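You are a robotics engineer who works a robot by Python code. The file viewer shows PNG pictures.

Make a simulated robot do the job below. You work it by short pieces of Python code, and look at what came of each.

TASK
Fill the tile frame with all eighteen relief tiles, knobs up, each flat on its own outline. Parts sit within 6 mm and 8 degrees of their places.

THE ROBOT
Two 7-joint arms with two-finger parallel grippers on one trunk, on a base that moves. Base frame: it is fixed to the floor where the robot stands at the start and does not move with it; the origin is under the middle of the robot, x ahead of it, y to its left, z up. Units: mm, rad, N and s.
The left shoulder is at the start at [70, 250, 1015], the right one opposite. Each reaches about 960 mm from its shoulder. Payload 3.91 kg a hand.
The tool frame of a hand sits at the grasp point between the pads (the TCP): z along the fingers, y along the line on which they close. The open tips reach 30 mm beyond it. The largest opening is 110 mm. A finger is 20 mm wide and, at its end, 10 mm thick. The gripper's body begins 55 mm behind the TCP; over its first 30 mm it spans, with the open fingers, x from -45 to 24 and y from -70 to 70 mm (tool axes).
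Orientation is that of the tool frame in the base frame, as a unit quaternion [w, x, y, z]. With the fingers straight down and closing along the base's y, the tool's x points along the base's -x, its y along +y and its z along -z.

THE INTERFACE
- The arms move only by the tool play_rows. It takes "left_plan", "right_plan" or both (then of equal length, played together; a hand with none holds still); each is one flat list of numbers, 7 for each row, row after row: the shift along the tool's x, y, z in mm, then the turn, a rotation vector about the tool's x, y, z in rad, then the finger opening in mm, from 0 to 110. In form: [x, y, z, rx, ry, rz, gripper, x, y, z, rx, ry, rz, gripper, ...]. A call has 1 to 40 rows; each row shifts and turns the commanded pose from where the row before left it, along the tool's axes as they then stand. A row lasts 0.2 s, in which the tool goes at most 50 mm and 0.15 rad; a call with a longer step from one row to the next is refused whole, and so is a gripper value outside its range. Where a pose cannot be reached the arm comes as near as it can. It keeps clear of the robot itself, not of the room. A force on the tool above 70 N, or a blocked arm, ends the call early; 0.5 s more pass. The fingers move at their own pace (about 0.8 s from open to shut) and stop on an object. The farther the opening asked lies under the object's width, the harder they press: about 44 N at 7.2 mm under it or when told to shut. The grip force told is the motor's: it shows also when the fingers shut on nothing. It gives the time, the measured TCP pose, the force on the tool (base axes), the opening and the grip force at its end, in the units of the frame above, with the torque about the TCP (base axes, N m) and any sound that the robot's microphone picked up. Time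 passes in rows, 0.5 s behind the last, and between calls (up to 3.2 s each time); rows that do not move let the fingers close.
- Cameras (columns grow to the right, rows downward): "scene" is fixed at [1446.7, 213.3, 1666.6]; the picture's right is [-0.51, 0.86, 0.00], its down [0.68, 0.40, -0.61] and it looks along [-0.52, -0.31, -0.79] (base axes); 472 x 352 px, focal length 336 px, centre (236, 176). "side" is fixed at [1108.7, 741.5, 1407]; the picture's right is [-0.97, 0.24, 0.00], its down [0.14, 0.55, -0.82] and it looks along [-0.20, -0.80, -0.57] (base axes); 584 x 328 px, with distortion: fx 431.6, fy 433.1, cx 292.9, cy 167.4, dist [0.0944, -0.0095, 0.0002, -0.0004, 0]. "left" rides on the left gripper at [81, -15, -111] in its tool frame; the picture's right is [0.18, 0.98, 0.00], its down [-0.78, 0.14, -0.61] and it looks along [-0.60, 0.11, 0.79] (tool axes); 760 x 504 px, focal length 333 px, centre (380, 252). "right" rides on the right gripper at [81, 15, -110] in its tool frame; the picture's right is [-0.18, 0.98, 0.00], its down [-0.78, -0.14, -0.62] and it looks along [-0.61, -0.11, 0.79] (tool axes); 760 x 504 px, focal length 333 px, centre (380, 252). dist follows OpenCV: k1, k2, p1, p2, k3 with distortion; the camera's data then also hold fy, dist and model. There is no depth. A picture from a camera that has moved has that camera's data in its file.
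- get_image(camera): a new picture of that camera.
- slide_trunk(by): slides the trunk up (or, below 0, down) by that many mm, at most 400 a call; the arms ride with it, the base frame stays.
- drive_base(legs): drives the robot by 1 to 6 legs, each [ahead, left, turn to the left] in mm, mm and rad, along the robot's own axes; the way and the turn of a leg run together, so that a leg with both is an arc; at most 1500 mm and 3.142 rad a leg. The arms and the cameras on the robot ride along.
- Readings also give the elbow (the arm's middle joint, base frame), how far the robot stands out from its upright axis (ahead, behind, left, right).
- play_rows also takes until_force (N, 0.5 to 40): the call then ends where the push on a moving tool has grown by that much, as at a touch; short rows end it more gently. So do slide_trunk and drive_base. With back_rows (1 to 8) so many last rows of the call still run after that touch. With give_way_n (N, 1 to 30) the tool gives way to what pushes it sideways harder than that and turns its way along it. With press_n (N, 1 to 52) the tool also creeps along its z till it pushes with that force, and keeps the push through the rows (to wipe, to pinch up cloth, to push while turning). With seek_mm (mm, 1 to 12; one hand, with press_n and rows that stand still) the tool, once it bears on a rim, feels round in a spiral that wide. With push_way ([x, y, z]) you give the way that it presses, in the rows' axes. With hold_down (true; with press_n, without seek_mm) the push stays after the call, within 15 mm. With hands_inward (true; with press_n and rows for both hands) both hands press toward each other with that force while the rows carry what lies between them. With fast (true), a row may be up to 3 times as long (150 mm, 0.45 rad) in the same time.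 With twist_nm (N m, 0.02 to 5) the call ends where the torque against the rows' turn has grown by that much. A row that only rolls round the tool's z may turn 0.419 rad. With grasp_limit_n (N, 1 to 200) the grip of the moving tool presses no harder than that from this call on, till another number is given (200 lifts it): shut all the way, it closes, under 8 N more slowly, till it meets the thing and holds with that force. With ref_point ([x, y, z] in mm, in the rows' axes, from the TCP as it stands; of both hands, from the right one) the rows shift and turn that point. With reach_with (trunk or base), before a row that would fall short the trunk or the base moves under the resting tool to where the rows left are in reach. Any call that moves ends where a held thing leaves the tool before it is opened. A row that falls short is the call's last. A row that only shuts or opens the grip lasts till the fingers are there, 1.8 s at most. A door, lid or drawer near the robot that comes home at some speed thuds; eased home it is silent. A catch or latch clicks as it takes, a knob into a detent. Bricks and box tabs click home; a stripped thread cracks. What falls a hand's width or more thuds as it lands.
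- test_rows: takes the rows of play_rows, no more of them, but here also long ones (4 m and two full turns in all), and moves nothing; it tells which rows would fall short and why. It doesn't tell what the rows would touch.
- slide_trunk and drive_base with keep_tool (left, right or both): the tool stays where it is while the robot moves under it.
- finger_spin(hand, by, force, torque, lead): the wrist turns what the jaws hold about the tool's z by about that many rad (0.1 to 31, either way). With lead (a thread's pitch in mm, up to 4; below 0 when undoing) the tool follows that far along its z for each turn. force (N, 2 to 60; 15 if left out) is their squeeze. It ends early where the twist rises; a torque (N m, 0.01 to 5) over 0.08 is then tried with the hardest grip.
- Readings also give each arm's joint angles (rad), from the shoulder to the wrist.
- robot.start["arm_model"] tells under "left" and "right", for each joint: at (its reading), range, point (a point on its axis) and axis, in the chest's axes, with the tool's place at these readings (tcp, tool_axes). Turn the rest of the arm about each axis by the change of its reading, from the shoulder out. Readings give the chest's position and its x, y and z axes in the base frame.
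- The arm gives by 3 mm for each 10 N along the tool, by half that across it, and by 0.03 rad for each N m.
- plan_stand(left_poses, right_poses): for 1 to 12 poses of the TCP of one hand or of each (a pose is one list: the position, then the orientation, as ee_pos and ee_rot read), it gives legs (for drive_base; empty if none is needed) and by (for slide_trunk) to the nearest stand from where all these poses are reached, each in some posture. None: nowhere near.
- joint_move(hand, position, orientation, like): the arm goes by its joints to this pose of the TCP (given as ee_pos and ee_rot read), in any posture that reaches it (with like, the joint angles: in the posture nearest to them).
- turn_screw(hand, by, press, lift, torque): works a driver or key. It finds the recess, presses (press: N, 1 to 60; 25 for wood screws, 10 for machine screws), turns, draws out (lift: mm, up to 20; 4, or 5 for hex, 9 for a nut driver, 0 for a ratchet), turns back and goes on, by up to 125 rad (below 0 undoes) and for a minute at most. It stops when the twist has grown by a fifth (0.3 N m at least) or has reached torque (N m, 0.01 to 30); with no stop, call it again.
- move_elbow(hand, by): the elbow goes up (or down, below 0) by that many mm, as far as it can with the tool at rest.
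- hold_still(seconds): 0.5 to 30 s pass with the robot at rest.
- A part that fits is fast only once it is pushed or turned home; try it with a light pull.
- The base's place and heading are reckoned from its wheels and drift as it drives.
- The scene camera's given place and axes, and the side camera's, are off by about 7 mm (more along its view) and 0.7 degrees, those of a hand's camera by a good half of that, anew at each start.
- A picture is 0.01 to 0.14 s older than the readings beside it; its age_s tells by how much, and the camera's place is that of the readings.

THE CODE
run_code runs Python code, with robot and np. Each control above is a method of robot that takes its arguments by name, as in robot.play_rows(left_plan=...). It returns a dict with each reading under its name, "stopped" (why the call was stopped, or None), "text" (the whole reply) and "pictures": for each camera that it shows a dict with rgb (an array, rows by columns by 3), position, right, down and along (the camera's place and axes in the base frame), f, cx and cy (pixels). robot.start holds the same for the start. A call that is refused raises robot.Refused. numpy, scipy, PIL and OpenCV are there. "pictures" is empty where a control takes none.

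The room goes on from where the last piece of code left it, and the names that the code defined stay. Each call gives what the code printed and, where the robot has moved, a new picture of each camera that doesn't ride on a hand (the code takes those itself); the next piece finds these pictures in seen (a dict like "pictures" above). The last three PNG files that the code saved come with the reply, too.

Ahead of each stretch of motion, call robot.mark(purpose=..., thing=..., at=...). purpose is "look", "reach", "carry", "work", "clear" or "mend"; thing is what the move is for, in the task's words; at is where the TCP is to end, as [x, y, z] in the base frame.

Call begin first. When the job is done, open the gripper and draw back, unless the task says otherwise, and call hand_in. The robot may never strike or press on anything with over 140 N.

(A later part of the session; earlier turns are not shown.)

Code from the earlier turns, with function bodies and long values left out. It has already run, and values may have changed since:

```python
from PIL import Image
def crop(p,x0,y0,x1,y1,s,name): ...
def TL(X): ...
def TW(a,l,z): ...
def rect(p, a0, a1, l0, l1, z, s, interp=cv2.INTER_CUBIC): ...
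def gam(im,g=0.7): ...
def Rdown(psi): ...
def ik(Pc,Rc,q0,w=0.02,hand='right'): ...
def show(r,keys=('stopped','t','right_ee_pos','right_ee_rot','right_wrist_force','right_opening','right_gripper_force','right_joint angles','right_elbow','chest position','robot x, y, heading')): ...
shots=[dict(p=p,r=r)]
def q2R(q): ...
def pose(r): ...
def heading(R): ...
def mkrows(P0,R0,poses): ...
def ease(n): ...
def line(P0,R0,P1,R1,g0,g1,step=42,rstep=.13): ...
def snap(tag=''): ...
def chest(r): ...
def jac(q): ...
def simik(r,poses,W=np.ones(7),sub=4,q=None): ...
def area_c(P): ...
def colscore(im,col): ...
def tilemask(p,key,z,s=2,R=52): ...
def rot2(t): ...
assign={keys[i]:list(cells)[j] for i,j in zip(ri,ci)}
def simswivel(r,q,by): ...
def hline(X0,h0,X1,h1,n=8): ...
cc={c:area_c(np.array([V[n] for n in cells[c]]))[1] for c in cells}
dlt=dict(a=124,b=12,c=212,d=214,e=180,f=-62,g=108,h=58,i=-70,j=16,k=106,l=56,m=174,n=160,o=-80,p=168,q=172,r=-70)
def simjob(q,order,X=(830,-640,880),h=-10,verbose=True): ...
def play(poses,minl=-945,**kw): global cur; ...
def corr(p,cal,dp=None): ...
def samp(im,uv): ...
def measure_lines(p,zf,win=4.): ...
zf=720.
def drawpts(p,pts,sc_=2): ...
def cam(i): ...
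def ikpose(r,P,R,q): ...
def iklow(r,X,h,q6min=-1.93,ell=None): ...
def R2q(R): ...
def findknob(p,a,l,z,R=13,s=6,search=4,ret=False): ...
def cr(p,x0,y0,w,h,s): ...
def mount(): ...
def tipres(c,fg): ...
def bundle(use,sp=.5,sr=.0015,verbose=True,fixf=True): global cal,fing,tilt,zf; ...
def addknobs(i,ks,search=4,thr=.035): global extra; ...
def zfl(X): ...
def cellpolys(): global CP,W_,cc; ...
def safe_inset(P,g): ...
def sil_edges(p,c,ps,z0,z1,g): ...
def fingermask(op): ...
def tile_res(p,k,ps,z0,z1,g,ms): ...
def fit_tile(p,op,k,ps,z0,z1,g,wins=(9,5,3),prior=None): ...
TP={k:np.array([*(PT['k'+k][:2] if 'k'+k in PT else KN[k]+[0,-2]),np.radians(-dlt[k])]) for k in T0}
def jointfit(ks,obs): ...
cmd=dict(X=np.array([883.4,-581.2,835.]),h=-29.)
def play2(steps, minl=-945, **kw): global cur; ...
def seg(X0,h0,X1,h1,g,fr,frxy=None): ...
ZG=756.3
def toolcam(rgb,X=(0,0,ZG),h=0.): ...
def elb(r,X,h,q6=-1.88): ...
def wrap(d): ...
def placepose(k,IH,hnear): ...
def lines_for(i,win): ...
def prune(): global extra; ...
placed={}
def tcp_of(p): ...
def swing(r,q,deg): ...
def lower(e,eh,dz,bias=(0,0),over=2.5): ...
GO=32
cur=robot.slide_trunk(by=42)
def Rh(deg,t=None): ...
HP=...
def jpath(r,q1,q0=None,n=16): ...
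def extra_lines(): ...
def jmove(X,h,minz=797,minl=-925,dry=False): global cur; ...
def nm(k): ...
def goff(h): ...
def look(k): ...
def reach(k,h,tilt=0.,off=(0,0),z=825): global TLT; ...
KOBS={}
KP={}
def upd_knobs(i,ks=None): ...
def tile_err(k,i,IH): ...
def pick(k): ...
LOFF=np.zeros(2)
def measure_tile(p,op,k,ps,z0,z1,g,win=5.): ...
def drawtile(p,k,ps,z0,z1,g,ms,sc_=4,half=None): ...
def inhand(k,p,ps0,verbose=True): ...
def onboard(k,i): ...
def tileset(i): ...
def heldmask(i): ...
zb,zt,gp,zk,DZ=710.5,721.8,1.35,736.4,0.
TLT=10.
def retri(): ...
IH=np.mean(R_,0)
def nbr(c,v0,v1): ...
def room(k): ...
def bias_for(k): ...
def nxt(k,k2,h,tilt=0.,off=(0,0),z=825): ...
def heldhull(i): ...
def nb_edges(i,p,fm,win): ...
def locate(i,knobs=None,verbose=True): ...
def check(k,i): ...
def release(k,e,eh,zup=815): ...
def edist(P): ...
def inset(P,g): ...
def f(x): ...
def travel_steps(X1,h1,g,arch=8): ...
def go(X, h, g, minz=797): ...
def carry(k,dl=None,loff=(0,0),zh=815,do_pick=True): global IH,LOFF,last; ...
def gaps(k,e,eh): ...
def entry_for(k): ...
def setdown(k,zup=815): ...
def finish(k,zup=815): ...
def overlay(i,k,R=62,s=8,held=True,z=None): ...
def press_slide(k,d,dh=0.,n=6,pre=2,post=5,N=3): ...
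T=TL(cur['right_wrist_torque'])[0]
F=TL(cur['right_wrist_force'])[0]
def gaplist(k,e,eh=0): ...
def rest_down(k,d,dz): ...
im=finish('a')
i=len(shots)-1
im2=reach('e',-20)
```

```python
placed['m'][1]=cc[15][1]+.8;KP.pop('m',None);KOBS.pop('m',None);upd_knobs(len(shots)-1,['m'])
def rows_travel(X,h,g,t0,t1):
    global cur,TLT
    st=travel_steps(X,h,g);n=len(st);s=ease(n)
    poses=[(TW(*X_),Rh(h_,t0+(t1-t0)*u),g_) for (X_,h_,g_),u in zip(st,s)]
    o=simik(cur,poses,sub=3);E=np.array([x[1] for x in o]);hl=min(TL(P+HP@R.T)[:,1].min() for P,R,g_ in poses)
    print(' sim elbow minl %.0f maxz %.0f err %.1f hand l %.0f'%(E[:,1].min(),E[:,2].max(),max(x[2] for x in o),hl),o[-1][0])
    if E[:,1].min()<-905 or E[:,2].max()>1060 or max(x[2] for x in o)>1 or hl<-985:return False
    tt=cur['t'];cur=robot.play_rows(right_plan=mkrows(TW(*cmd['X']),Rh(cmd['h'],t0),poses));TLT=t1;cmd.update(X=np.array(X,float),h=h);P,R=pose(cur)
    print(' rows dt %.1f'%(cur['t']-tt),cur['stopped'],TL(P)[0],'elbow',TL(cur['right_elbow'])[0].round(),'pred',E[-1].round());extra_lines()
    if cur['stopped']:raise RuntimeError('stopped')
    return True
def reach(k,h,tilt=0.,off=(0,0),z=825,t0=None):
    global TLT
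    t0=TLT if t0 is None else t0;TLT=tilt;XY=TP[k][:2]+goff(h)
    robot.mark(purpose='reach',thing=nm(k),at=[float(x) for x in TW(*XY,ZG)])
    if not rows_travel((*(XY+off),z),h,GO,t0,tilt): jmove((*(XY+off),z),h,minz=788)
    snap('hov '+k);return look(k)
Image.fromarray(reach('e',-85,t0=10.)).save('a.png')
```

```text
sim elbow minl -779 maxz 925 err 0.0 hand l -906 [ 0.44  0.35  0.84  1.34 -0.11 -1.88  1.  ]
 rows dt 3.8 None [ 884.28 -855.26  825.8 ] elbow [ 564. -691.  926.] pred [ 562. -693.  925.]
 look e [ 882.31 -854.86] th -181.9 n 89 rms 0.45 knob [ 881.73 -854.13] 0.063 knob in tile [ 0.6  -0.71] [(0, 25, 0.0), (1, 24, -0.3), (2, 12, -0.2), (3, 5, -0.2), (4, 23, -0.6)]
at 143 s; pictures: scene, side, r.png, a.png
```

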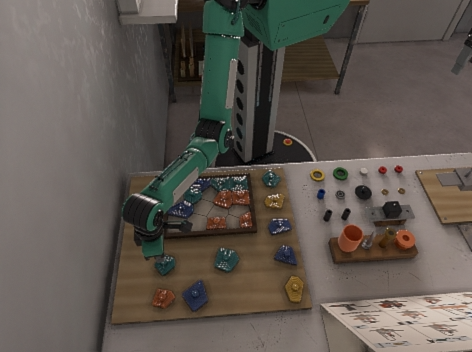

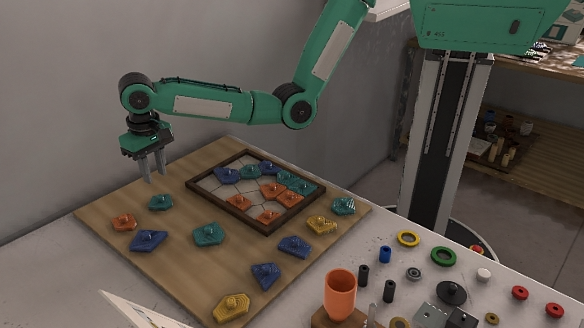

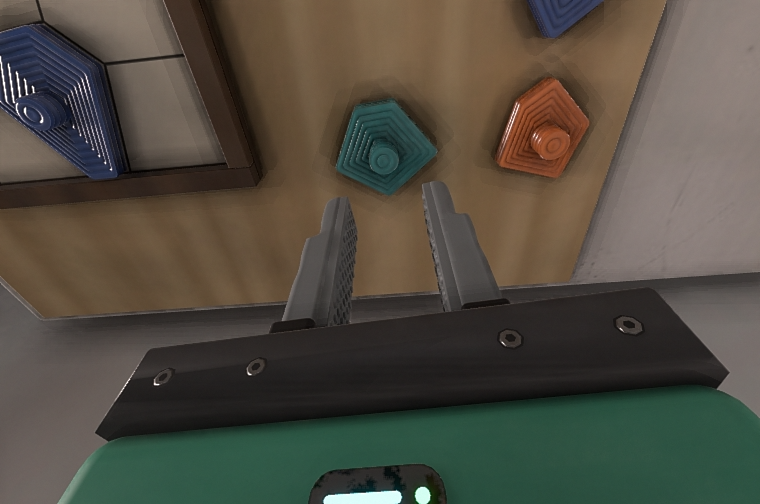

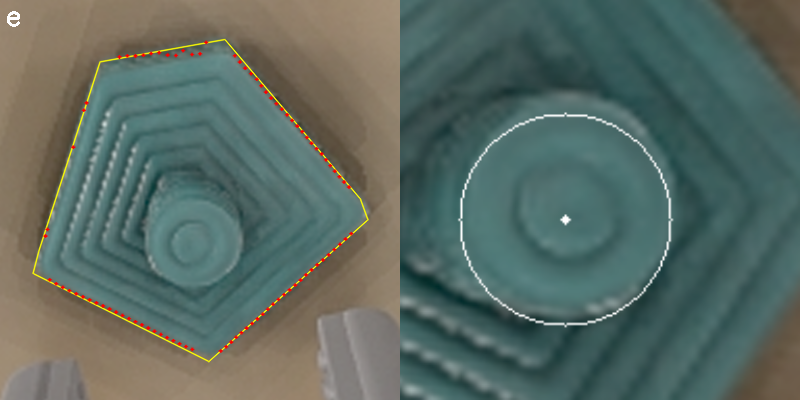

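```python
ZL=820
def pick(k):
    h=cmd['h'];X=np.r_[TP[k][:2]+goff(h),ZG];Xu=np.r_[X[:2]+LOFF,ZL]
    up=[.1,.4,.8,1] if ZL<835 else [.07,.28,.58,.85,1]
    play2(seg(cmd['X'],h,X,h,GO,[.25,.6,.85,.97,1],[.55,1,1,1,1])+[(X,h,GO),(X,h,10),(X,h,10)]+seg(X,h,Xu,h,10,up,[0,0]+[.6,1,1][:len(up)-2] if len(up)==4 else [0,0,.5,.9,1]))
    if cur['stopped'] or not 15<cur['right_opening']<20: raise RuntimeError('grasp')
def plan_lift(k,dl):
    global ZL
    h=cmd['h'];q1,e=iklow(cur,(*cc[assign[k]],815),h+dl,q6min=-1.74)
    for ZL in(820,832,844,856,870):
        q0=simik(cur,[(TW(*TP[k][:2],z),Rh(h),10) for z in(800,ZG,800,ZL)])[-1][0];jp=jpath(cur,q1,q0)
        if dl<0 or jp[:,2].min()>801:break
    if dl<0:ZL=820
    print(' lift to',ZL,'sag',jp[:,2].min().round())
TP['e']=np.array([882.8,-856,np.radians(-181.4)]);plan_lift('e',181);carry('e',dl=181)
Image.fromarray(overlay(len(shots)-2,'e',held=False,R=70,s=6)).save('b.png')
```

```text
lift to 820 sag 817.0
 rows dt 3.6 stop None | tcp [ 884.9 -857.3  821.3] h -85.0 cmd [ 882.8 -856.   820. ] F [-0.3, -0.4, -0.3] open 16.7 30.9 | elbow [ 563. -691.  925.] pred [ 563. -692.  923.]
 inhand e [ 1.44 -0.12] th -96.6 (exp -96.4) n 41 rms 0.25 [(0, 3, -0.5), (1, 22, 0.0), (2, 12, -0.1), (4, 4, -0.6)]
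 rows dt 5.1 stop None | tcp [ 643.2 -717.7  816.1] h 96.8 cmd [ 645.1 -716.   815. ] F [0.8, 0.0, -0.5] open 16.7 31.0 | elbow [ 361. -958. 1026.] pred [ 322. -894.  955.]
 inhand e [ 1.61 -0.07] th -96.6 (exp -96.6) n 29 rms 0.20 [(1, 8, 0.1), (2, 12, -0.0), (3, 8, -0.1), (4, 1, -0.9)]
 locate 103 / 8 knobs j:0.3,-0.2 c:1.2,-0.6 n:-3.1,-0.3 edges h5:0.2 j0:0.2 j5:0.6 c3:0.3 dp [-0.1 -3.4  0.1]
 tcp seen [ 644.39 -717.32  815.95] tilt [ 0.04 -0.12] | tile err [-0.43 -0.66] 0.16 deg bottom above floor 51.7
Traceback (most recent call last):
  File "code66", line 16, in <module>
    TP['e']=np.array([882.8,-856,np.radians(-181.4)]);plan_lift('e',181);carry('e',dl=181)
                                                                         ~~~~~^^^^^^^^^^^^
  File "code56", line 28, in carry
    play2(seg(cmd['X'],cmd['h'],X1,cmd['h']-eh*.8,10,[.35,.8,1],[.6,1,1]))
    ~~~~~^^^^^^^^^^^^^^^^^^^^^^^^^^^^^^^^^^^^^^^^^^^^^^^^^^^^^^^^^^^^^^^^^
  File "code25", line 9, in play2
    if E[:,1].min()<minl: raise RuntimeError('elbow %s'%E.round())
                          ^^^^^^^^^^^^^^^^^^^^^^^^^^^^^^^^^^^^^^^^
RuntimeError: elbow [[ 362. -954. 1020.]
 [ 360. -950. 1014.]
 [ 359. -948. 1012.]]
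at 152 s; pictures: scene, side, r.png
```

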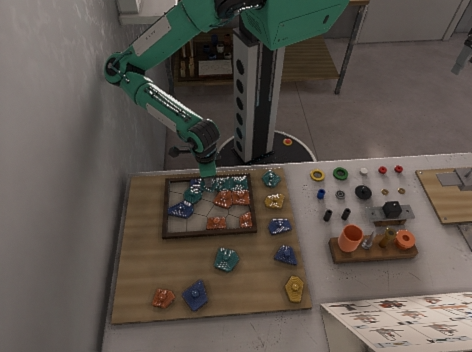

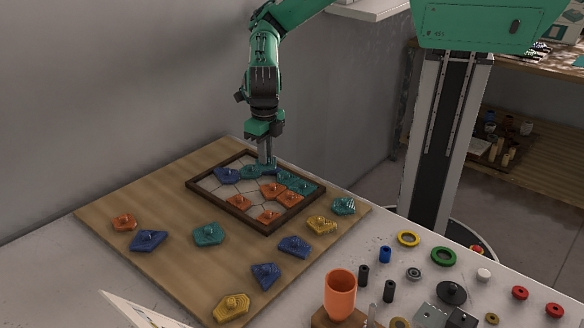

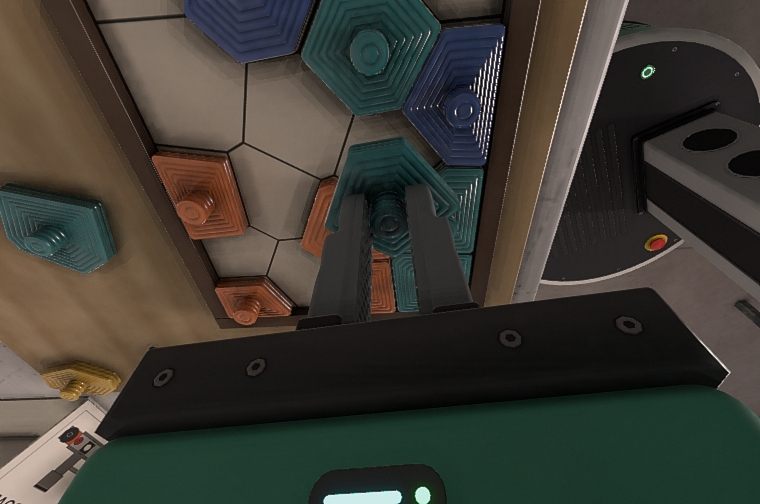

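```python
_rt=rows_travel
def rows_travel(X,h,g,t0,t1): return False if h-cmd['h']>20 else _rt(X,h,g,t0,t1)
def go(X,h,g,minz=797):
    if not rows_travel(X,h,g,TLT,TLT): jmove(X,h,minz=minz)
k='e';i=len(shots)-1;b=bias_for(k);en=entry_for(k);print(b,en,gaps(k,b,0),gaps(k,en,0));print(cur['text'].split('right_elbow')[1])
Image.fromarray(overlay(i,'e',held=False,R=70,s=6)).save('b.png')
e,eh,dz=tile_err(k,i,IH)
X1=np.r_[cmd['X'][:2]-(e-en)*.9,cmd['X'][2]-dz+15];ep=e-(e-en)*.9
play2(seg(cmd['X'],cmd['h'],X1,cmd['h']-eh*.8,10,[.35,.8,1],[.6,1,1]),minl=-958)
p=snap('low e');i=len(shots)-1;IHc,im3,n3,e3=inhand(k,p,IH);locate(i,KP);e,eh,dz=tile_err(k,i,IH);last=(.7*e+.3*ep,.7*eh,dz);print(gaps(k,e,eh))
Image.fromarray(np.hstack([overlay(i,'e',R=50,s=4),im3])).save('a.png')
```

```text
[0.25 0.72] [0.5  0.72] {'a': 1.6, 'n': 1.9, 'j': 1.2, 'd': 1.5} {'a': 1.7, 'n': 2.1, 'j': 1.2, 'd': 1.4}
: [852.9, -566.2, 1026.5]
right joints allow a turn about the tool's z of: [4.712, -4.538]
trunk travel left (down, up): [-690.0, 250.0]
robot x, y, heading: [394.4, -242.1, 1.063]
stands out: [621.0, 290.0, 554.0, 638.0]
chest position: [398.6, -244.8, 1254.7]
chest axes: [[0.4884, 0.8726, -0.0025], [-0.8726, 0.4884, 0.0008], [0.0019, 0.0019, 1.0]]
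stops so far: 1
 tcp seen [ 644.39 -717.32  815.95] tilt [ 0.04 -0.12] | tile err [-0.43 -0.66] 0.16 deg bottom above floor 51.7
 rows dt 1.0 stop None | tcp [ 646.4 -714.9  779.7] h 96.7 cmd [ 645.9 -714.7  778.3] F [-0.2, -0.1, -0.9] open 16.7 31.2 | elbow [ 360. -951. 1017.] pred [ 360. -948. 1012.]
 inhand e [ 1.51 -0.03] th -95.8 (exp -96.6) n 38 rms 0.14 [(1, 23, 0.1), (2, 12, -0.1), (4, 3, -0.2)]
 locate 81 / 7 knobs j:0.4,0.3 c:4.0,-0.3 n:-2.2,-0.7 edges h5:0.2 j0:0.1 j5:0.7 c3:0.3 n3:0.1 dp [ 0.6 -1.9  0.2]
 tcp seen [ 645.95 -714.9   779.62] tilt [-0.05 -0.19] | tile err [1.06 1.7 ] 0.08 deg bottom above floor 15.4
{'a': 1.4, 'n': 3.1, 'j': 2.1, 'd': 0.3}
 tcp seen [ 645.95 -714.9   779.62] tilt [-0.05 -0.19] | tile err [1.06 1.7 ] 0.08 deg bottom above floor 15.4
at 153 s; pictures: scene, side, b.png, r.png, a.png
```

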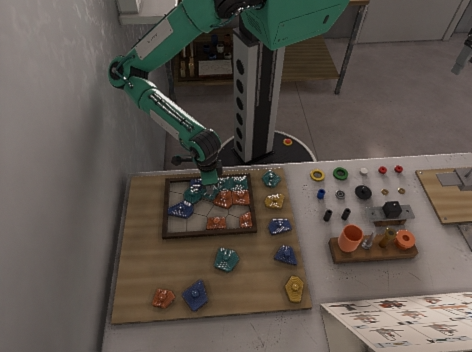

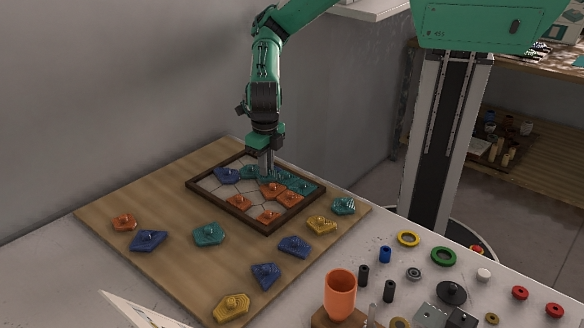

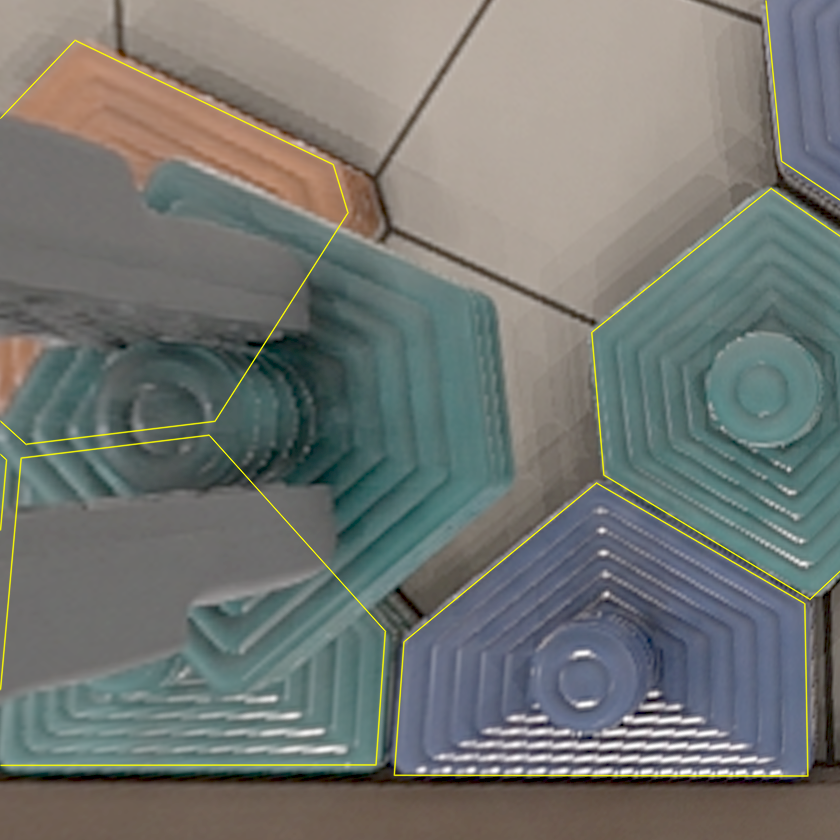

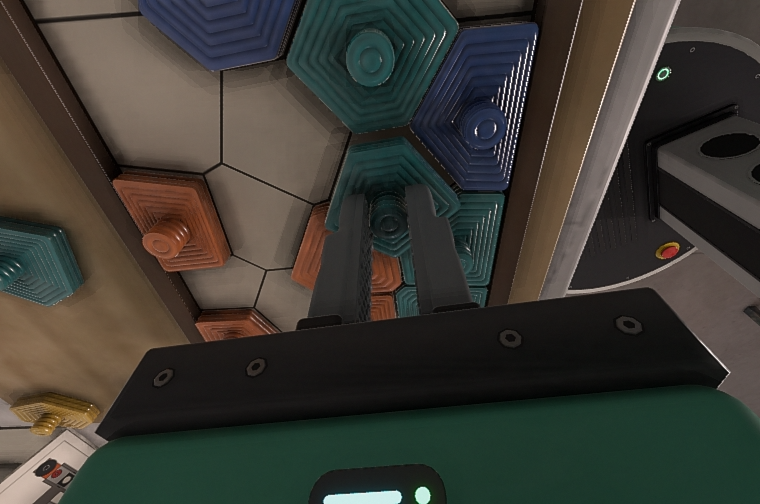

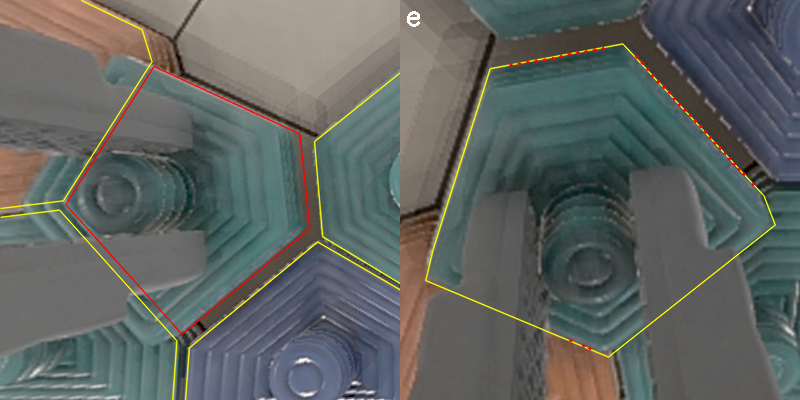

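```python
def release(k,e,eh,zup=815):
    X=cmd['X'];h=cmd['h'];Xu=np.r_[X[:2],zup]
    robot.mark(purpose='clear',thing=nm(k),at=[float(x) for x in TW(*Xu)])
    play2([(X,h,GO)]+seg(X,h,Xu,h,GO,[.12,.45,.85,1]),minl=-958)
    snap('rel '+k);i=len(shots)-1;locate(i,KP);placed[k]=np.r_[cc[assign[k]]+e,np.radians(eh)]
    ps,X,s_,im=check(k,i);placed[k]=ps;upd_knobs(i);return overlay(i,k,R=66.7,s=3,held=False)[:400,:400]
IH[2]=np.radians(-96.3);last=(last[0],last[1]+.3,last[2])
im=setdown('e',zup=803);Image.fromarray(im).save('a.png')
q,e=iklow(cur,(*TP['q'][:2],825),100,q6min=-1.74);print(jpath(cur,q).round())
```

```text
entry [0.5  0.72] {'a': 1.7, 'n': 2.1, 'j': 1.2, 'd': 1.4}
 rows dt 1.9 stop stopped in row 6 (right hand): the force on the tool changed by as much as was asked; the commanded pose now lies on the row's line, as far along as the tool got | tcp [ 644.7 -715.   764.5] h 96.3 cmd [ 645.3 -715.4  760.3] F [0.1, 1.0, 0.8] open 16.7 31.0 | elbow [ 357. -946. 1010.] pred [ 356. -945. 1007.]
 locate 79 / 6 knobs j:0.3,0.2 n:-2.3,-0.9 edges h5:0.2 j5:0.7 c3:0.2 dp [-0.7 -2.   0.5]
 tcp seen [ 646.41 -716.09  764.83] tilt [-0.08 -0.02] | tile err [1.51 0.66] -0.01 deg bottom above floor 0.6
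 gaps {'a': 2.4, 'n': 2.8, 'j': 1.0, 'd': 0.9}
 rows dt 1.7 stop None | tcp [ 645.7 -717.   803.2] h 96.3 cmd [ 644.7 -715.   803. ] F [0.8, 0.2, 0.2] open 31.7 0.1 | elbow [ 364. -958. 1027.] pred [ 363. -956. 1023.]
 locate 88 / 7 knobs j:0.3,0.4 c:1.1,-0.7 n:-1.8,-0.5 edges h5:0.2 j0:0.1 c3:0.3 n3:0.3 dp [-0.7 -1.3 -0.8]
 placed e off [1.58 0.82] -0.0 deg n 24 knob off [0.58 1.22] 0.048
[[ 644. -716.  804.    0.  363. -957. 1024. -845.]
 [ 646. -701.  801.    1.  372. -950. 1015. -831.]
 [ 649. -685.  799.    2.  382. -943. 1007. -817.]
 [ 652. -669.  798.    2.  392. -935.  999. -802.]
 [ 655. -653.  797.    3.  403. -927.  993. -788.]
 [ 658. -637.  797.    3.  414. -919.  986. -773.]
 [ 661. -622.  797.    3.  425. -911.  981. -758.]
 [ 664. -606.  799.    4.  437. -903.  976. -743.]
 [ 667. -591.  800.    4.  449. -894.  972. -728.]
 [ 670. -577.  803.    4.  461. -886.  969. -713.]
 [ 673. -562.  805.    3.  474. -877.  967. -698.]
 [ 677. -548.  809.    3.  486. -868.  965. -684.]
 [ 680. -535.  812.    2.  499. -859.  965. -669.]
 [ 683. -522.  817.    2.  512. -850.  965. -655.]
 [ 686. -510.  821.    1.  525. -841.  966. -642.]
 [ 690. -498.  826.    0.  538. -832.  968. -628.]]
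at 157 s; pictures: scene, side, r.png, a.png
```

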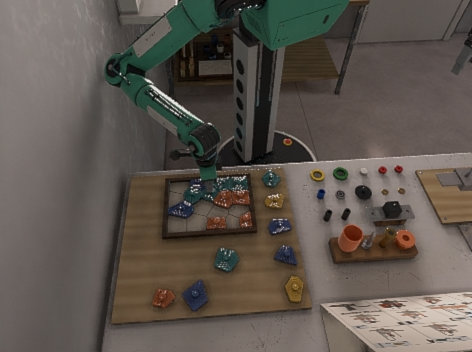

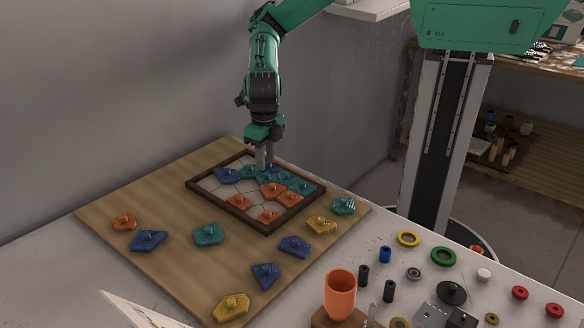

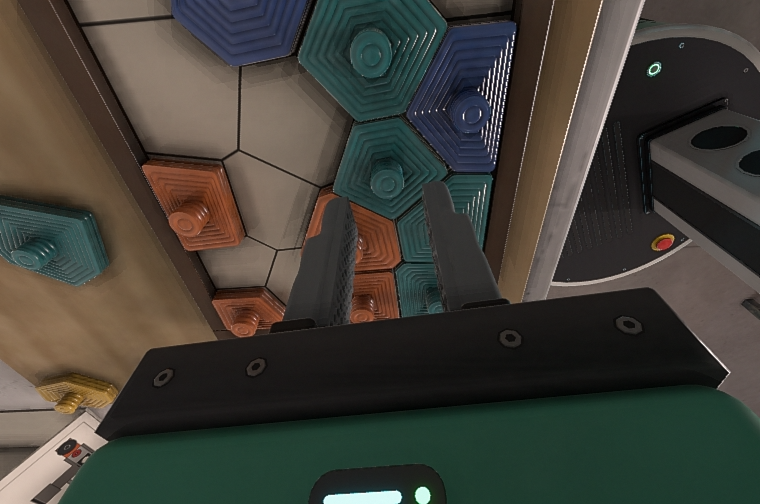

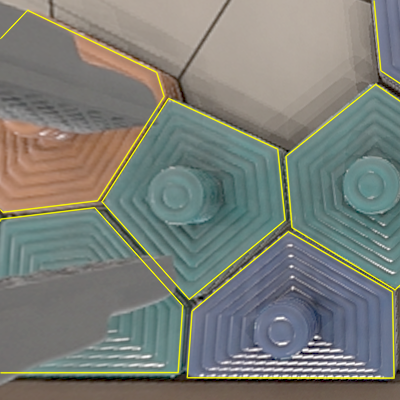

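```python
XY=TP['r'][:2];robot.mark(purpose='reach',thing=nm('r'),at=[float(x) for x in TW(*XY,ZG)])
jmove((*XY,825),55,minz=788,minl=-959);snap('hov r');Image.fromarray(look('r')).save('a.png')
```

```text
jm dt 2.2 stop None | tcp [ 594.3 -497.4  824.8] cmd [ 594.6 -497.8  825. ] h 55.3 open 31.7 | elbow [ 512. -857.  971.] dq 0.01 sag 800.0 hand l -845.0
 look r [ 595.1  -497.34] th 71.3 n 88 rms 0.28 knob [ 594.39 -496.62] 0.054 knob in tile [0.45 0.91] [(1, 19, 0.2), (2, 21, -0.3), (3, 14, 0.6), (4, 24, -0.0), (5, 10, -0.1)]
at 159 s; pictures: scene, side, r.png, a.png
```

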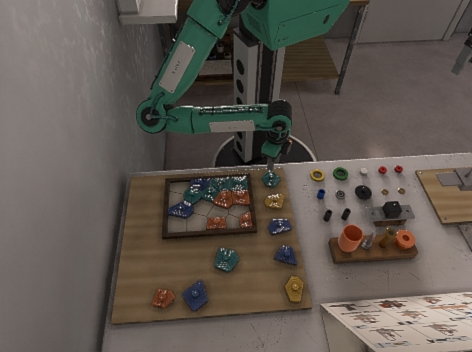

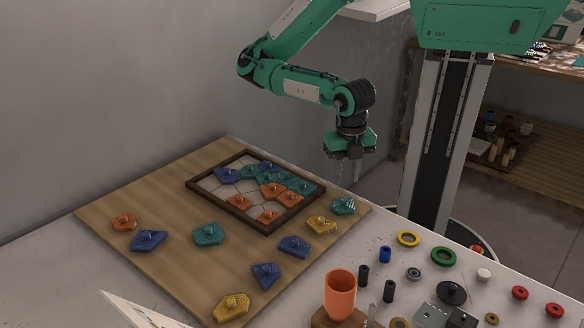

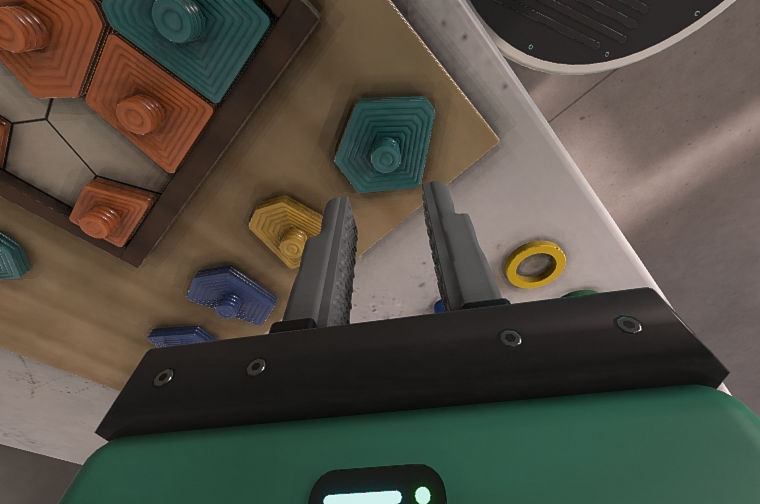

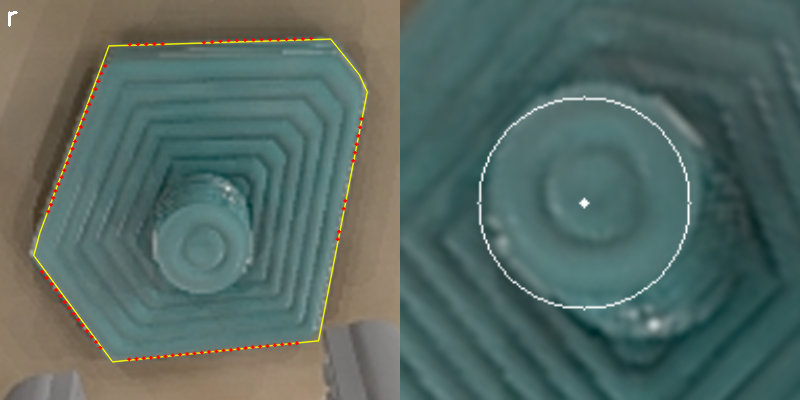

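```python
def go(X,h,g,minz=797):
    q,e=iklow(cur,X,h,q6min=-1.74)
    if jpath(cur,q)[:,2].min()>=minz or not rows_travel(X,h,g,TLT,TLT): jmove(X,h,minz=minz)
def reach(k,h,z=825):
    XY=TP[k][:2];robot.mark(purpose='reach',thing=nm(k),at=[float(x) for x in TW(*XY,ZG)])
    go((*XY,z),h,GO,minz=788);snap('hov '+k);return look(k)
def nxt(k,k2,h,zup=815):
    im=setdown(k,zup);Image.fromarray(im).save('a.png')
    im2=reach(k2,h);Image.fromarray(np.hstack([im,im2[:,:400]])).save('a.png')
def plan_lift(k,dl):
    global ZL
    h=cmd['h'];q1,e=iklow(cur,(*cc[assign[k]],815),h+dl,q6min=-1.74)
    for ZL in(820,832,844,856,870):
        q0=simik(cur,[(TW(*TP[k][:2],z),Rh(h),10) for z in(800,ZG,800,ZL)])[-1][0];jp=jpath(cur,q1,q0)
        if jp[:,2].min()>801:break
    if dl<0 and ZL>835:ZL=820
    print(' lift to',ZL,'sag',jp[:,2].min().round())
def carry(k,dl=None,zh=815,do_pick=True):
    global IH,LOFF,last
    LOFF=np.zeros(2);h0=cmd['h'];dl=dlt[k] if dl is None else dl
    if do_pick: plan_lift(k,dl);pick(k);snap('held '+k)
    exp=np.array([.7,-.15,np.radians(wrap(np.degrees(TP[k][2])-h0))])
    IH,im1,n,e=inhand(k,shots[-1]['p'],exp)
    if n<12 or e>.8 or abs(IH[2]-exp[2])>.2: Image.fromarray(im1).save('a.png');raise RuntimeError('in-hand fit')
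    XY,hp=placepose(k,IH,h0+dl);b=bias_for(k);en=entry_for(k)
    robot.mark(purpose='carry',thing=nm(k),at=[float(x) for x in TW(*XY,ZG+zf-zb)])
    go((*(XY+en),zh),hp,10);p=snap('place '+k);i=len(shots)-1
    IHb,im2,n2,e2=inhand(k,p,IH)
    if n2>=15 and e2<.5: IH=(IH*n+IHb*n2)/(n+n2)
    locate(i,KP);e,eh,dz=tile_err(k,i,IH);ov=overlay(i,k,R=66.7,s=3,held=False)[:400,:400]
    if np.abs(e-en).max()>4 or abs(eh)>3: raise RuntimeError('large offset')
    X1=np.r_[cmd['X'][:2]-(e-en)*.7,cmd['X'][2]-dz+15];ep=e-(e-en)*.7;ehp=eh*.2
    play2(seg(cmd['X'],cmd['h'],X1,cmd['h']-eh*.8,10,[.35,.8,1],[.6,1,1]))
    p=snap('low '+k);i=len(shots)-1;IHc,im3,n3,e3=inhand(k,p,IH);locate(i,KP);e,eh,dz=tile_err(k,i,IH)
    last=(.65*e+.35*ep,.65*eh+.35*ehp,dz);print(' aim',b,gaps(k,b,0),'entry',en,gaps(k,en,0),'gaps now',gaps(k,e,eh))
    Image.fromarray(np.hstack([im1,im3,ov])).save('a.png')
carry('r',dl=-71)
```

```text
lift to 820 sag 816.0
 rows dt 3.0 stop None | tcp [ 595.1 -496.8  821.4] h 55.3 cmd [ 595.1 -497.3  820. ] F [-0.2, 0.3, -0.2] open 16.3 31.9 | elbow [ 514. -854.  967.] pred [ 512. -858.  971.]
 inhand r [ 0.31 -0.03] th 16.0 (exp 16.3) n 56 rms 0.17 [(1, 18, -0.0), (2, 21, -0.2), (4, 9, -0.3), (5, 8, -0.0)]
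 jm dt 2.3 stop None | tcp [ 698.6 -739.8  815.2] cmd [ 697.9 -739.2  815. ] h -16.1 open 16.3 | elbow [ 362. -897.  956.] dq 0.01 sag 815.0 hand l -821.0
 inhand r [ 0.23 -0.16] th 15.6 (exp 16.0) n 37 rms 0.14 [(0, 1, 0.3), (1, 16, -0.0), (2, 3, 0.4), (4, 9, 0.0), (5, 8, 0.0)]
 locate 58 / 5 knobs f:-1.7,0.1 j:0.9,0.2 d:0.1,-3.2 c:-0.6,1.1 e:0.2,-1.7 edges h2:0.6 h4:-0.3 j2:-0.2 j3:-0.1 b2:0.5 d5:0.6 d6:-0.1 c3:0.3 n1:0.4 e3:0.1 dp [ 0.2  0.7 -0.6]
 tcp seen [ 698.56 -738.69  814.83] tilt [-0.25 -0.03] | tile err [3.38 1.14] -0.28 deg bottom above floor 50.6
 rows dt 1.1 stop None | tcp [ 697.  -738.3  780.1] h -16.0 cmd [ 697.6 -739.5  779.4] F [0.0, 0.2, -0.7] open 16.3 32.0 | elbow [ 357. -890.  952.] pred [ 356. -891.  953.]
 inhand r [ 0.08 -0.27] th 14.9 (exp 15.9) n 58 rms 0.21 [(1, 23, 0.0), (2, 18, 0.3), (4, 9, 0.3), (5, 8, 0.0)]
 locate 52 / 4 knobs j:1.1,-0.0 d:-0.1,-4.2 e:0.1,-2.3 edges h2:0.5 h4:-0.2 j2:-0.3 j3:-0.1 b2:0.4 d5:0.6 d6:-0.1 c3:0.3 n1:0.3 e3:0.1 dp [ 0.6  0.2 -0.3]
 tcp seen [ 697.75 -737.85  779.4 ] tilt [-0.1  -0.08] | tile err [2.68 1.94] -0.17 deg bottom above floor 15.2
 aim [ 0.22 -0.32] {'d': 2.2, 'e': 1.1, 'j': 2.2, 'h': 1.4} entry [2.97 0.68] {'d': 2.0, 'e': 3.2, 'j': 4.9, 'h': 2.1} gaps now {'d': 0.7, 'e': 2.4, 'j': 5.6, 'h': 3.3}
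at 165 s; pictures: scene, side, r.png, a.png
```

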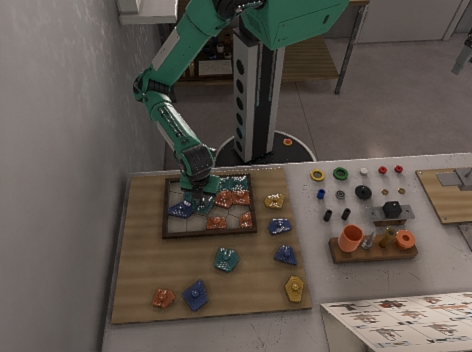

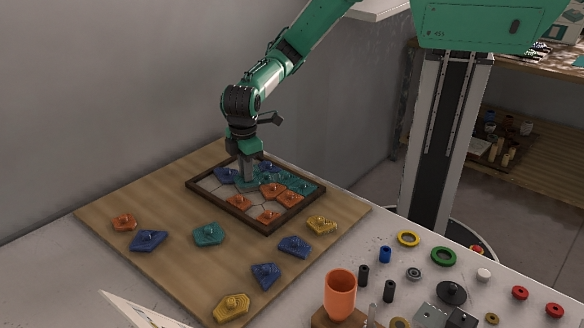

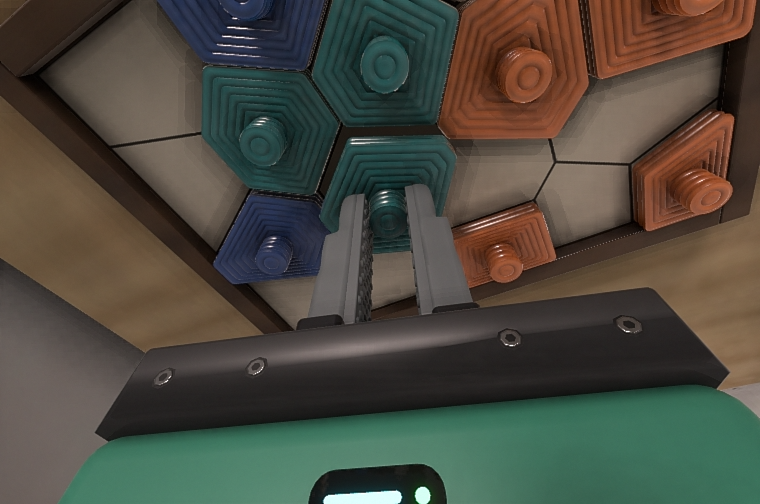

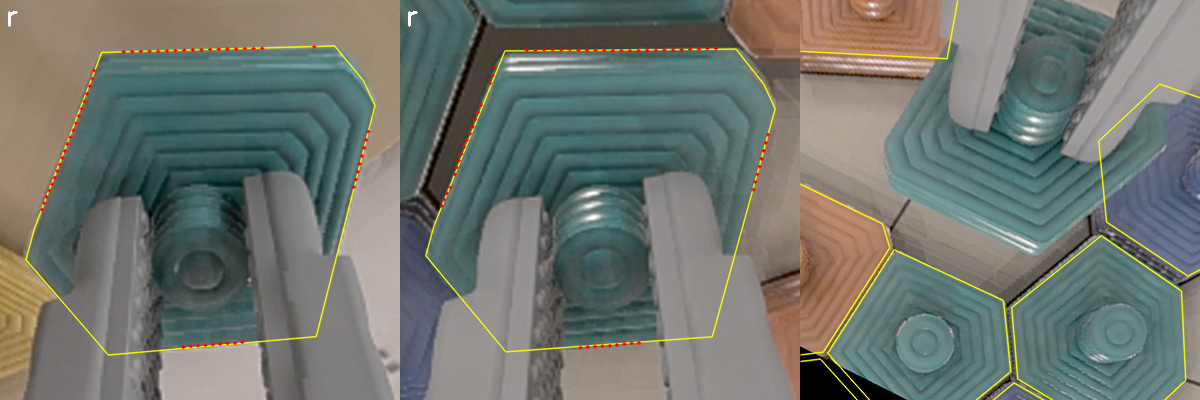

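```python
IH[2]=np.radians(15.5);nxt('r','q',-68)
```

```text
entry [2.97 0.68] {'d': 2.0, 'e': 3.2, 'j': 4.9, 'h': 2.1}
 rows dt 1.9 stop stopped in row 6 (right hand): the force on the tool changed by as much as was asked; the commanded pose now lies on the row's line, as far along as the tool got | tcp [ 695.4 -740.7  765. ] h -15.5 cmd [ 695.  -741.4  761.7] F [0.0, -0.5, 0.0] open 16.3 31.7 | elbow [ 354. -887.  952.] pred [ 353. -888.  951.]
 locate 51 / 4 knobs j:1.8,0.3 d:-1.0,-4.8 e:-0.3,-2.7 edges h2:0.5 h4:-0.2 j2:-0.3 j3:-0.1 b2:0.4 d5:0.7 d6:-0.1 c3:0.2 n1:0.3 dp [-0.  -0.  -0.2]
 tcp seen [ 695.35 -740.42  763.99] tilt [-0.16 -0.1 ] | tile err [ 0.25 -0.64] -0.05 deg bottom above floor -0.2
 gaps {'d': 2.5, 'e': 1.3, 'j': 2.0, 'h': 1.0}
 rows dt 1.7 stop None | tcp [ 694.7 -742.2  814.3] h -15.5 cmd [ 695.4 -740.7  815. ] F [-0.5, 0.2, -0.1] open 32.5 0.1 | elbow [ 357. -895.  959.] pred [ 360. -899.  961.]
 locate 63 / 5 knobs f:-1.9,0.1 j:0.5,0.0 d:-0.2,-3.2 e:0.1,-1.7 edges h2:0.6 h4:-0.1 j2:-0.2 j3:-0.0 j5:0.6 b2:0.4 d5:0.6 d6:-0.1 c3:0.3 n1:0.4 e3:-0.2 dp [-0.1 -0.7 -0.8]
 placed r off [ 0.24 -0.67] -0.0 deg n 45 knob off [-0.16 -0.27] 0.058
 jm dt 2.5 stop None | tcp [ 691.8 -498.9  825. ] cmd [ 691.8 -498.4  825. ] h -68.1 open 32.5 | elbow [ 536. -830.  965.] dq 0.03 sag 815.0 hand l -824.0
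 look q [ 688.92 -498.2 ] th -167.9 n 82 rms 0.28 knob [ 688.75 -497.82] 0.061 knob in tile [ 0.08 -0.41] [(0, 7, -0.3), (1, 28, 0.1), (2, 28, -0.2), (3, 4, 0.6), (4, 5, 0.0), (5, 10, -0.2)]
at 171 s; pictures: scene, side, r.png, a.png
```

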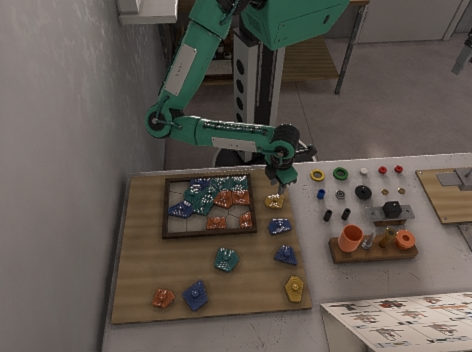

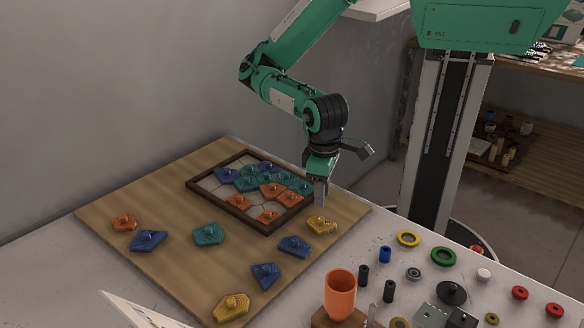

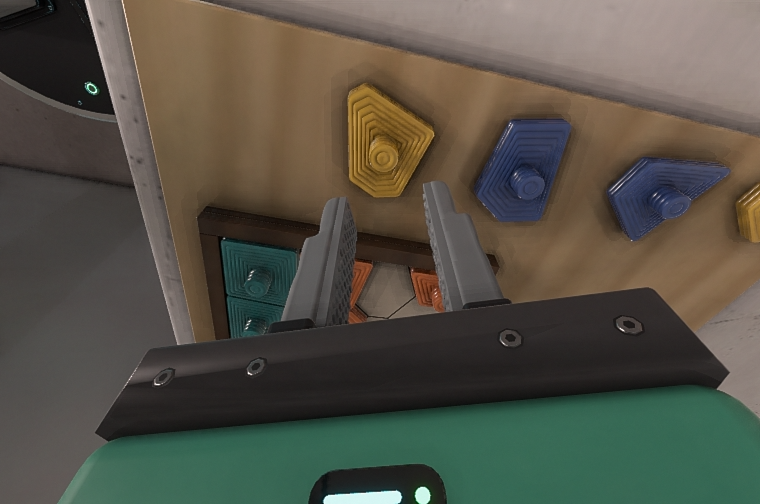

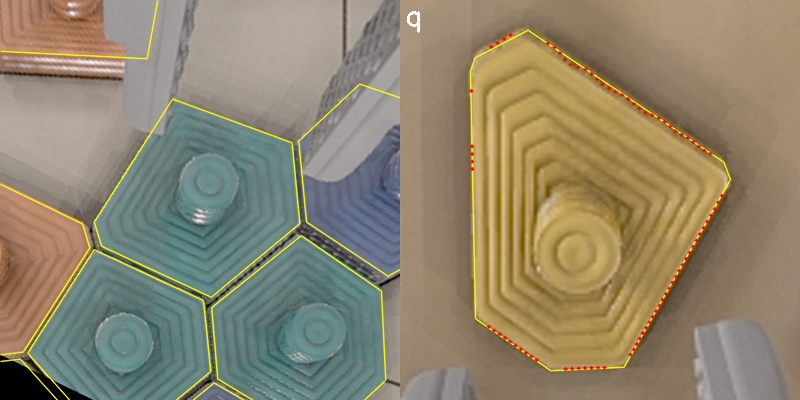

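```python
for k_ in 'de': KOBS[k_]=KOBS[k_][-1:]
retri();print({k_:(KP[k_][:2]-placed[k_][:2]).round(1).tolist() for k_ in KP})
TP['q'][1]-=.7;carry('q',dl=168)
```

```text
{'h': [-1.2, 0.8], 'f': [-0.3, 0.2], 'j': [-0.5, 0.8], 'b': [-0.2, -0.0], 'd': [0.3, -0.1], 'c': [-0.9, 0.1], 'n': [-0.1, 0.1], 'a': [-0.6, 0.1], 'e': [-0.4, 0.2], 'r': [-0.3, 0.3]}
 lift to 820 sag 816.0
 rows dt 3.2 stop None | tcp [ 689.5 -498.8  819.3] h -68.1 cmd [ 688.9 -498.9  820. ] F [-0.6, 0.0, -1.2] open 16.4 43.8 | elbow [ 527. -832.  963.] pred [ 531. -832.  963.]
 inhand q [-0.05 -0.11] th -100.6 (exp -99.9) n 56 rms 0.28 [(0, 7, -0.0), (1, 2, -0.7), (2, 28, -0.0), (3, 4, 0.3), (4, 15, -0.1)]
 jm dt 4.3 stop None | tcp [ 720.9 -692.9  814.7] cmd [ 720.4 -692.4  815. ] h 100.5 open 16.4 | elbow [ 414. -900.  971.] dq 0.04 sag 816.0 hand l -823.0
 inhand q [-0.17 -0.14] th -100.3 (exp -100.6) n 38 rms 0.07 [(0, 7, 0.1), (1, 2, 0.1), (2, 25, -0.0), (3, 4, 0.2)]
 locate 2 / 1 knobs c:1.2,0.3 r:-1.8,-1.0 edges c3:0.2 r5:0.2 dp [-0.1 -1.8 -0.7]
 tcp seen [ 721.7  -692.63  814.37] tilt [-0.29  0.15] | tile err [ 0.91 -0.7 ] -0.02 deg bottom above floor 50.2
 rows dt 1.1 stop None | tcp [ 718.4 -692.2  779.9] h 100.3 cmd [ 719.6 -692.2  779.8] F [-0.2, -0.5, -1.0] open 16.4 43.9 | elbow [ 405. -892.  961.] pred [ 408. -896.  960.]
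 inhand q [-0.17 -0.12] th -100.4 (exp -100.5) n 44 rms 0.11 [(0, 7, 0.1), (1, 2, 0.3), (2, 28, -0.0), (3, 4, 0.2), (4, 3, -0.1)]
 locate 0 / 0 knobs c:1.6,0.5 n:0.5,0.1 r:-0.7,-0.6 edges c3:-0.1 dp [-1.7 -1.6  0.4]
 tcp seen [ 719.67 -692.81  780.47] tilt [-0.28  0.07] | tile err [-1.12 -0.93] -0.06 deg bottom above floor 16.3
 aim [-0.21 -0.25] {'d': 1.2, 'r': 2.0, 'c': 1.3} entry [-0.21 -0.5 ] {'d': 1.3, 'r': 1.8, 'c': 1.2} gaps now {'d': 0.7, 'r': 0.9, 'c': 2.2}
at 180 s; pictures: scene, side, r.png, a.png
```

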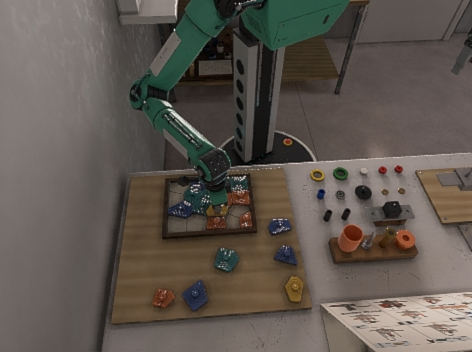

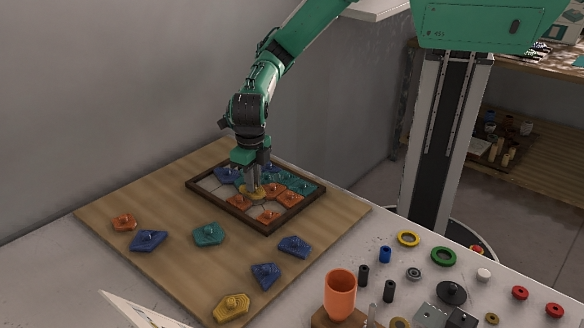

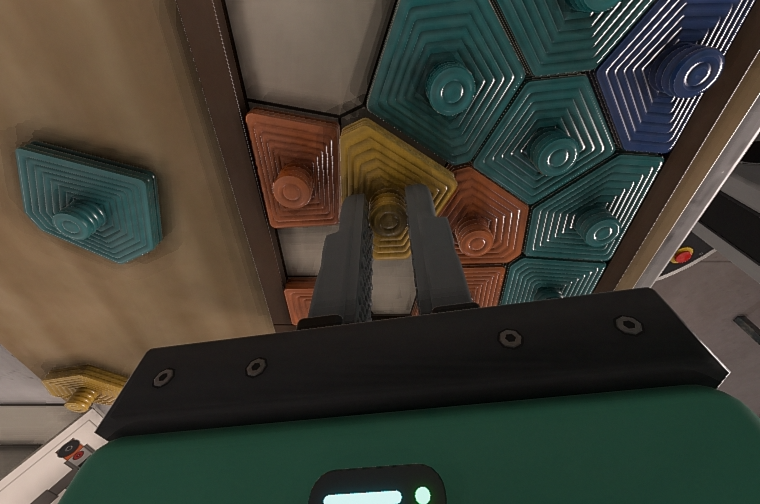

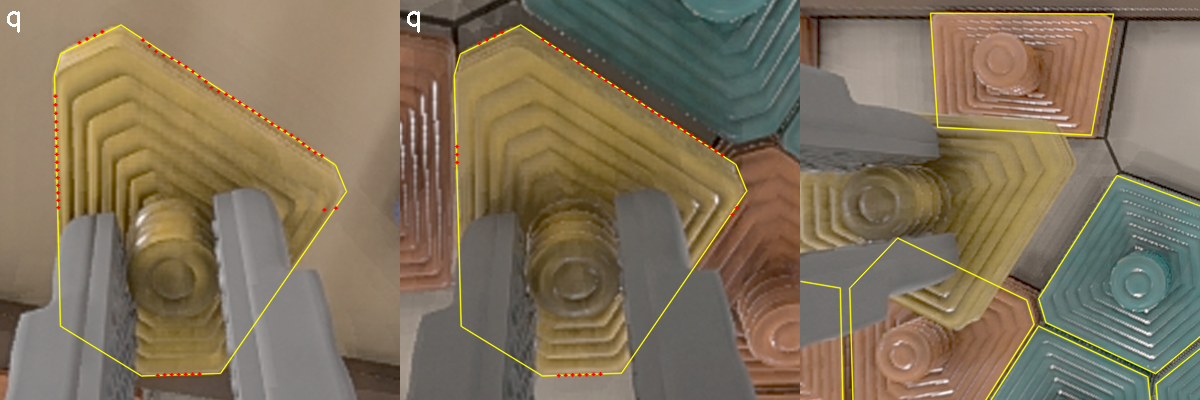

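```python
i=len(shots)-1
Image.fromarray(np.hstack([overlay(i,'q',R=55,s=7),overlay(i-1,'q',R=55,s=7,held=False)])).save('a.png')
tags=[s.get('tag') for s in shots]
Image.fromarray(np.hstack([overlay(tags.index('rel r'),'q',R=55,s=7,held=False),overlay(tags.index('rel e'),'q',R=55,s=7,held=False)])).save('b.png')
```

```text
tcp seen [ 719.67 -692.81  780.47] tilt [-0.28  0.07] | tile err [-1.12 -0.93] -0.06 deg bottom above floor 16.3
at 180 s; pictures: a.png, b.png
```

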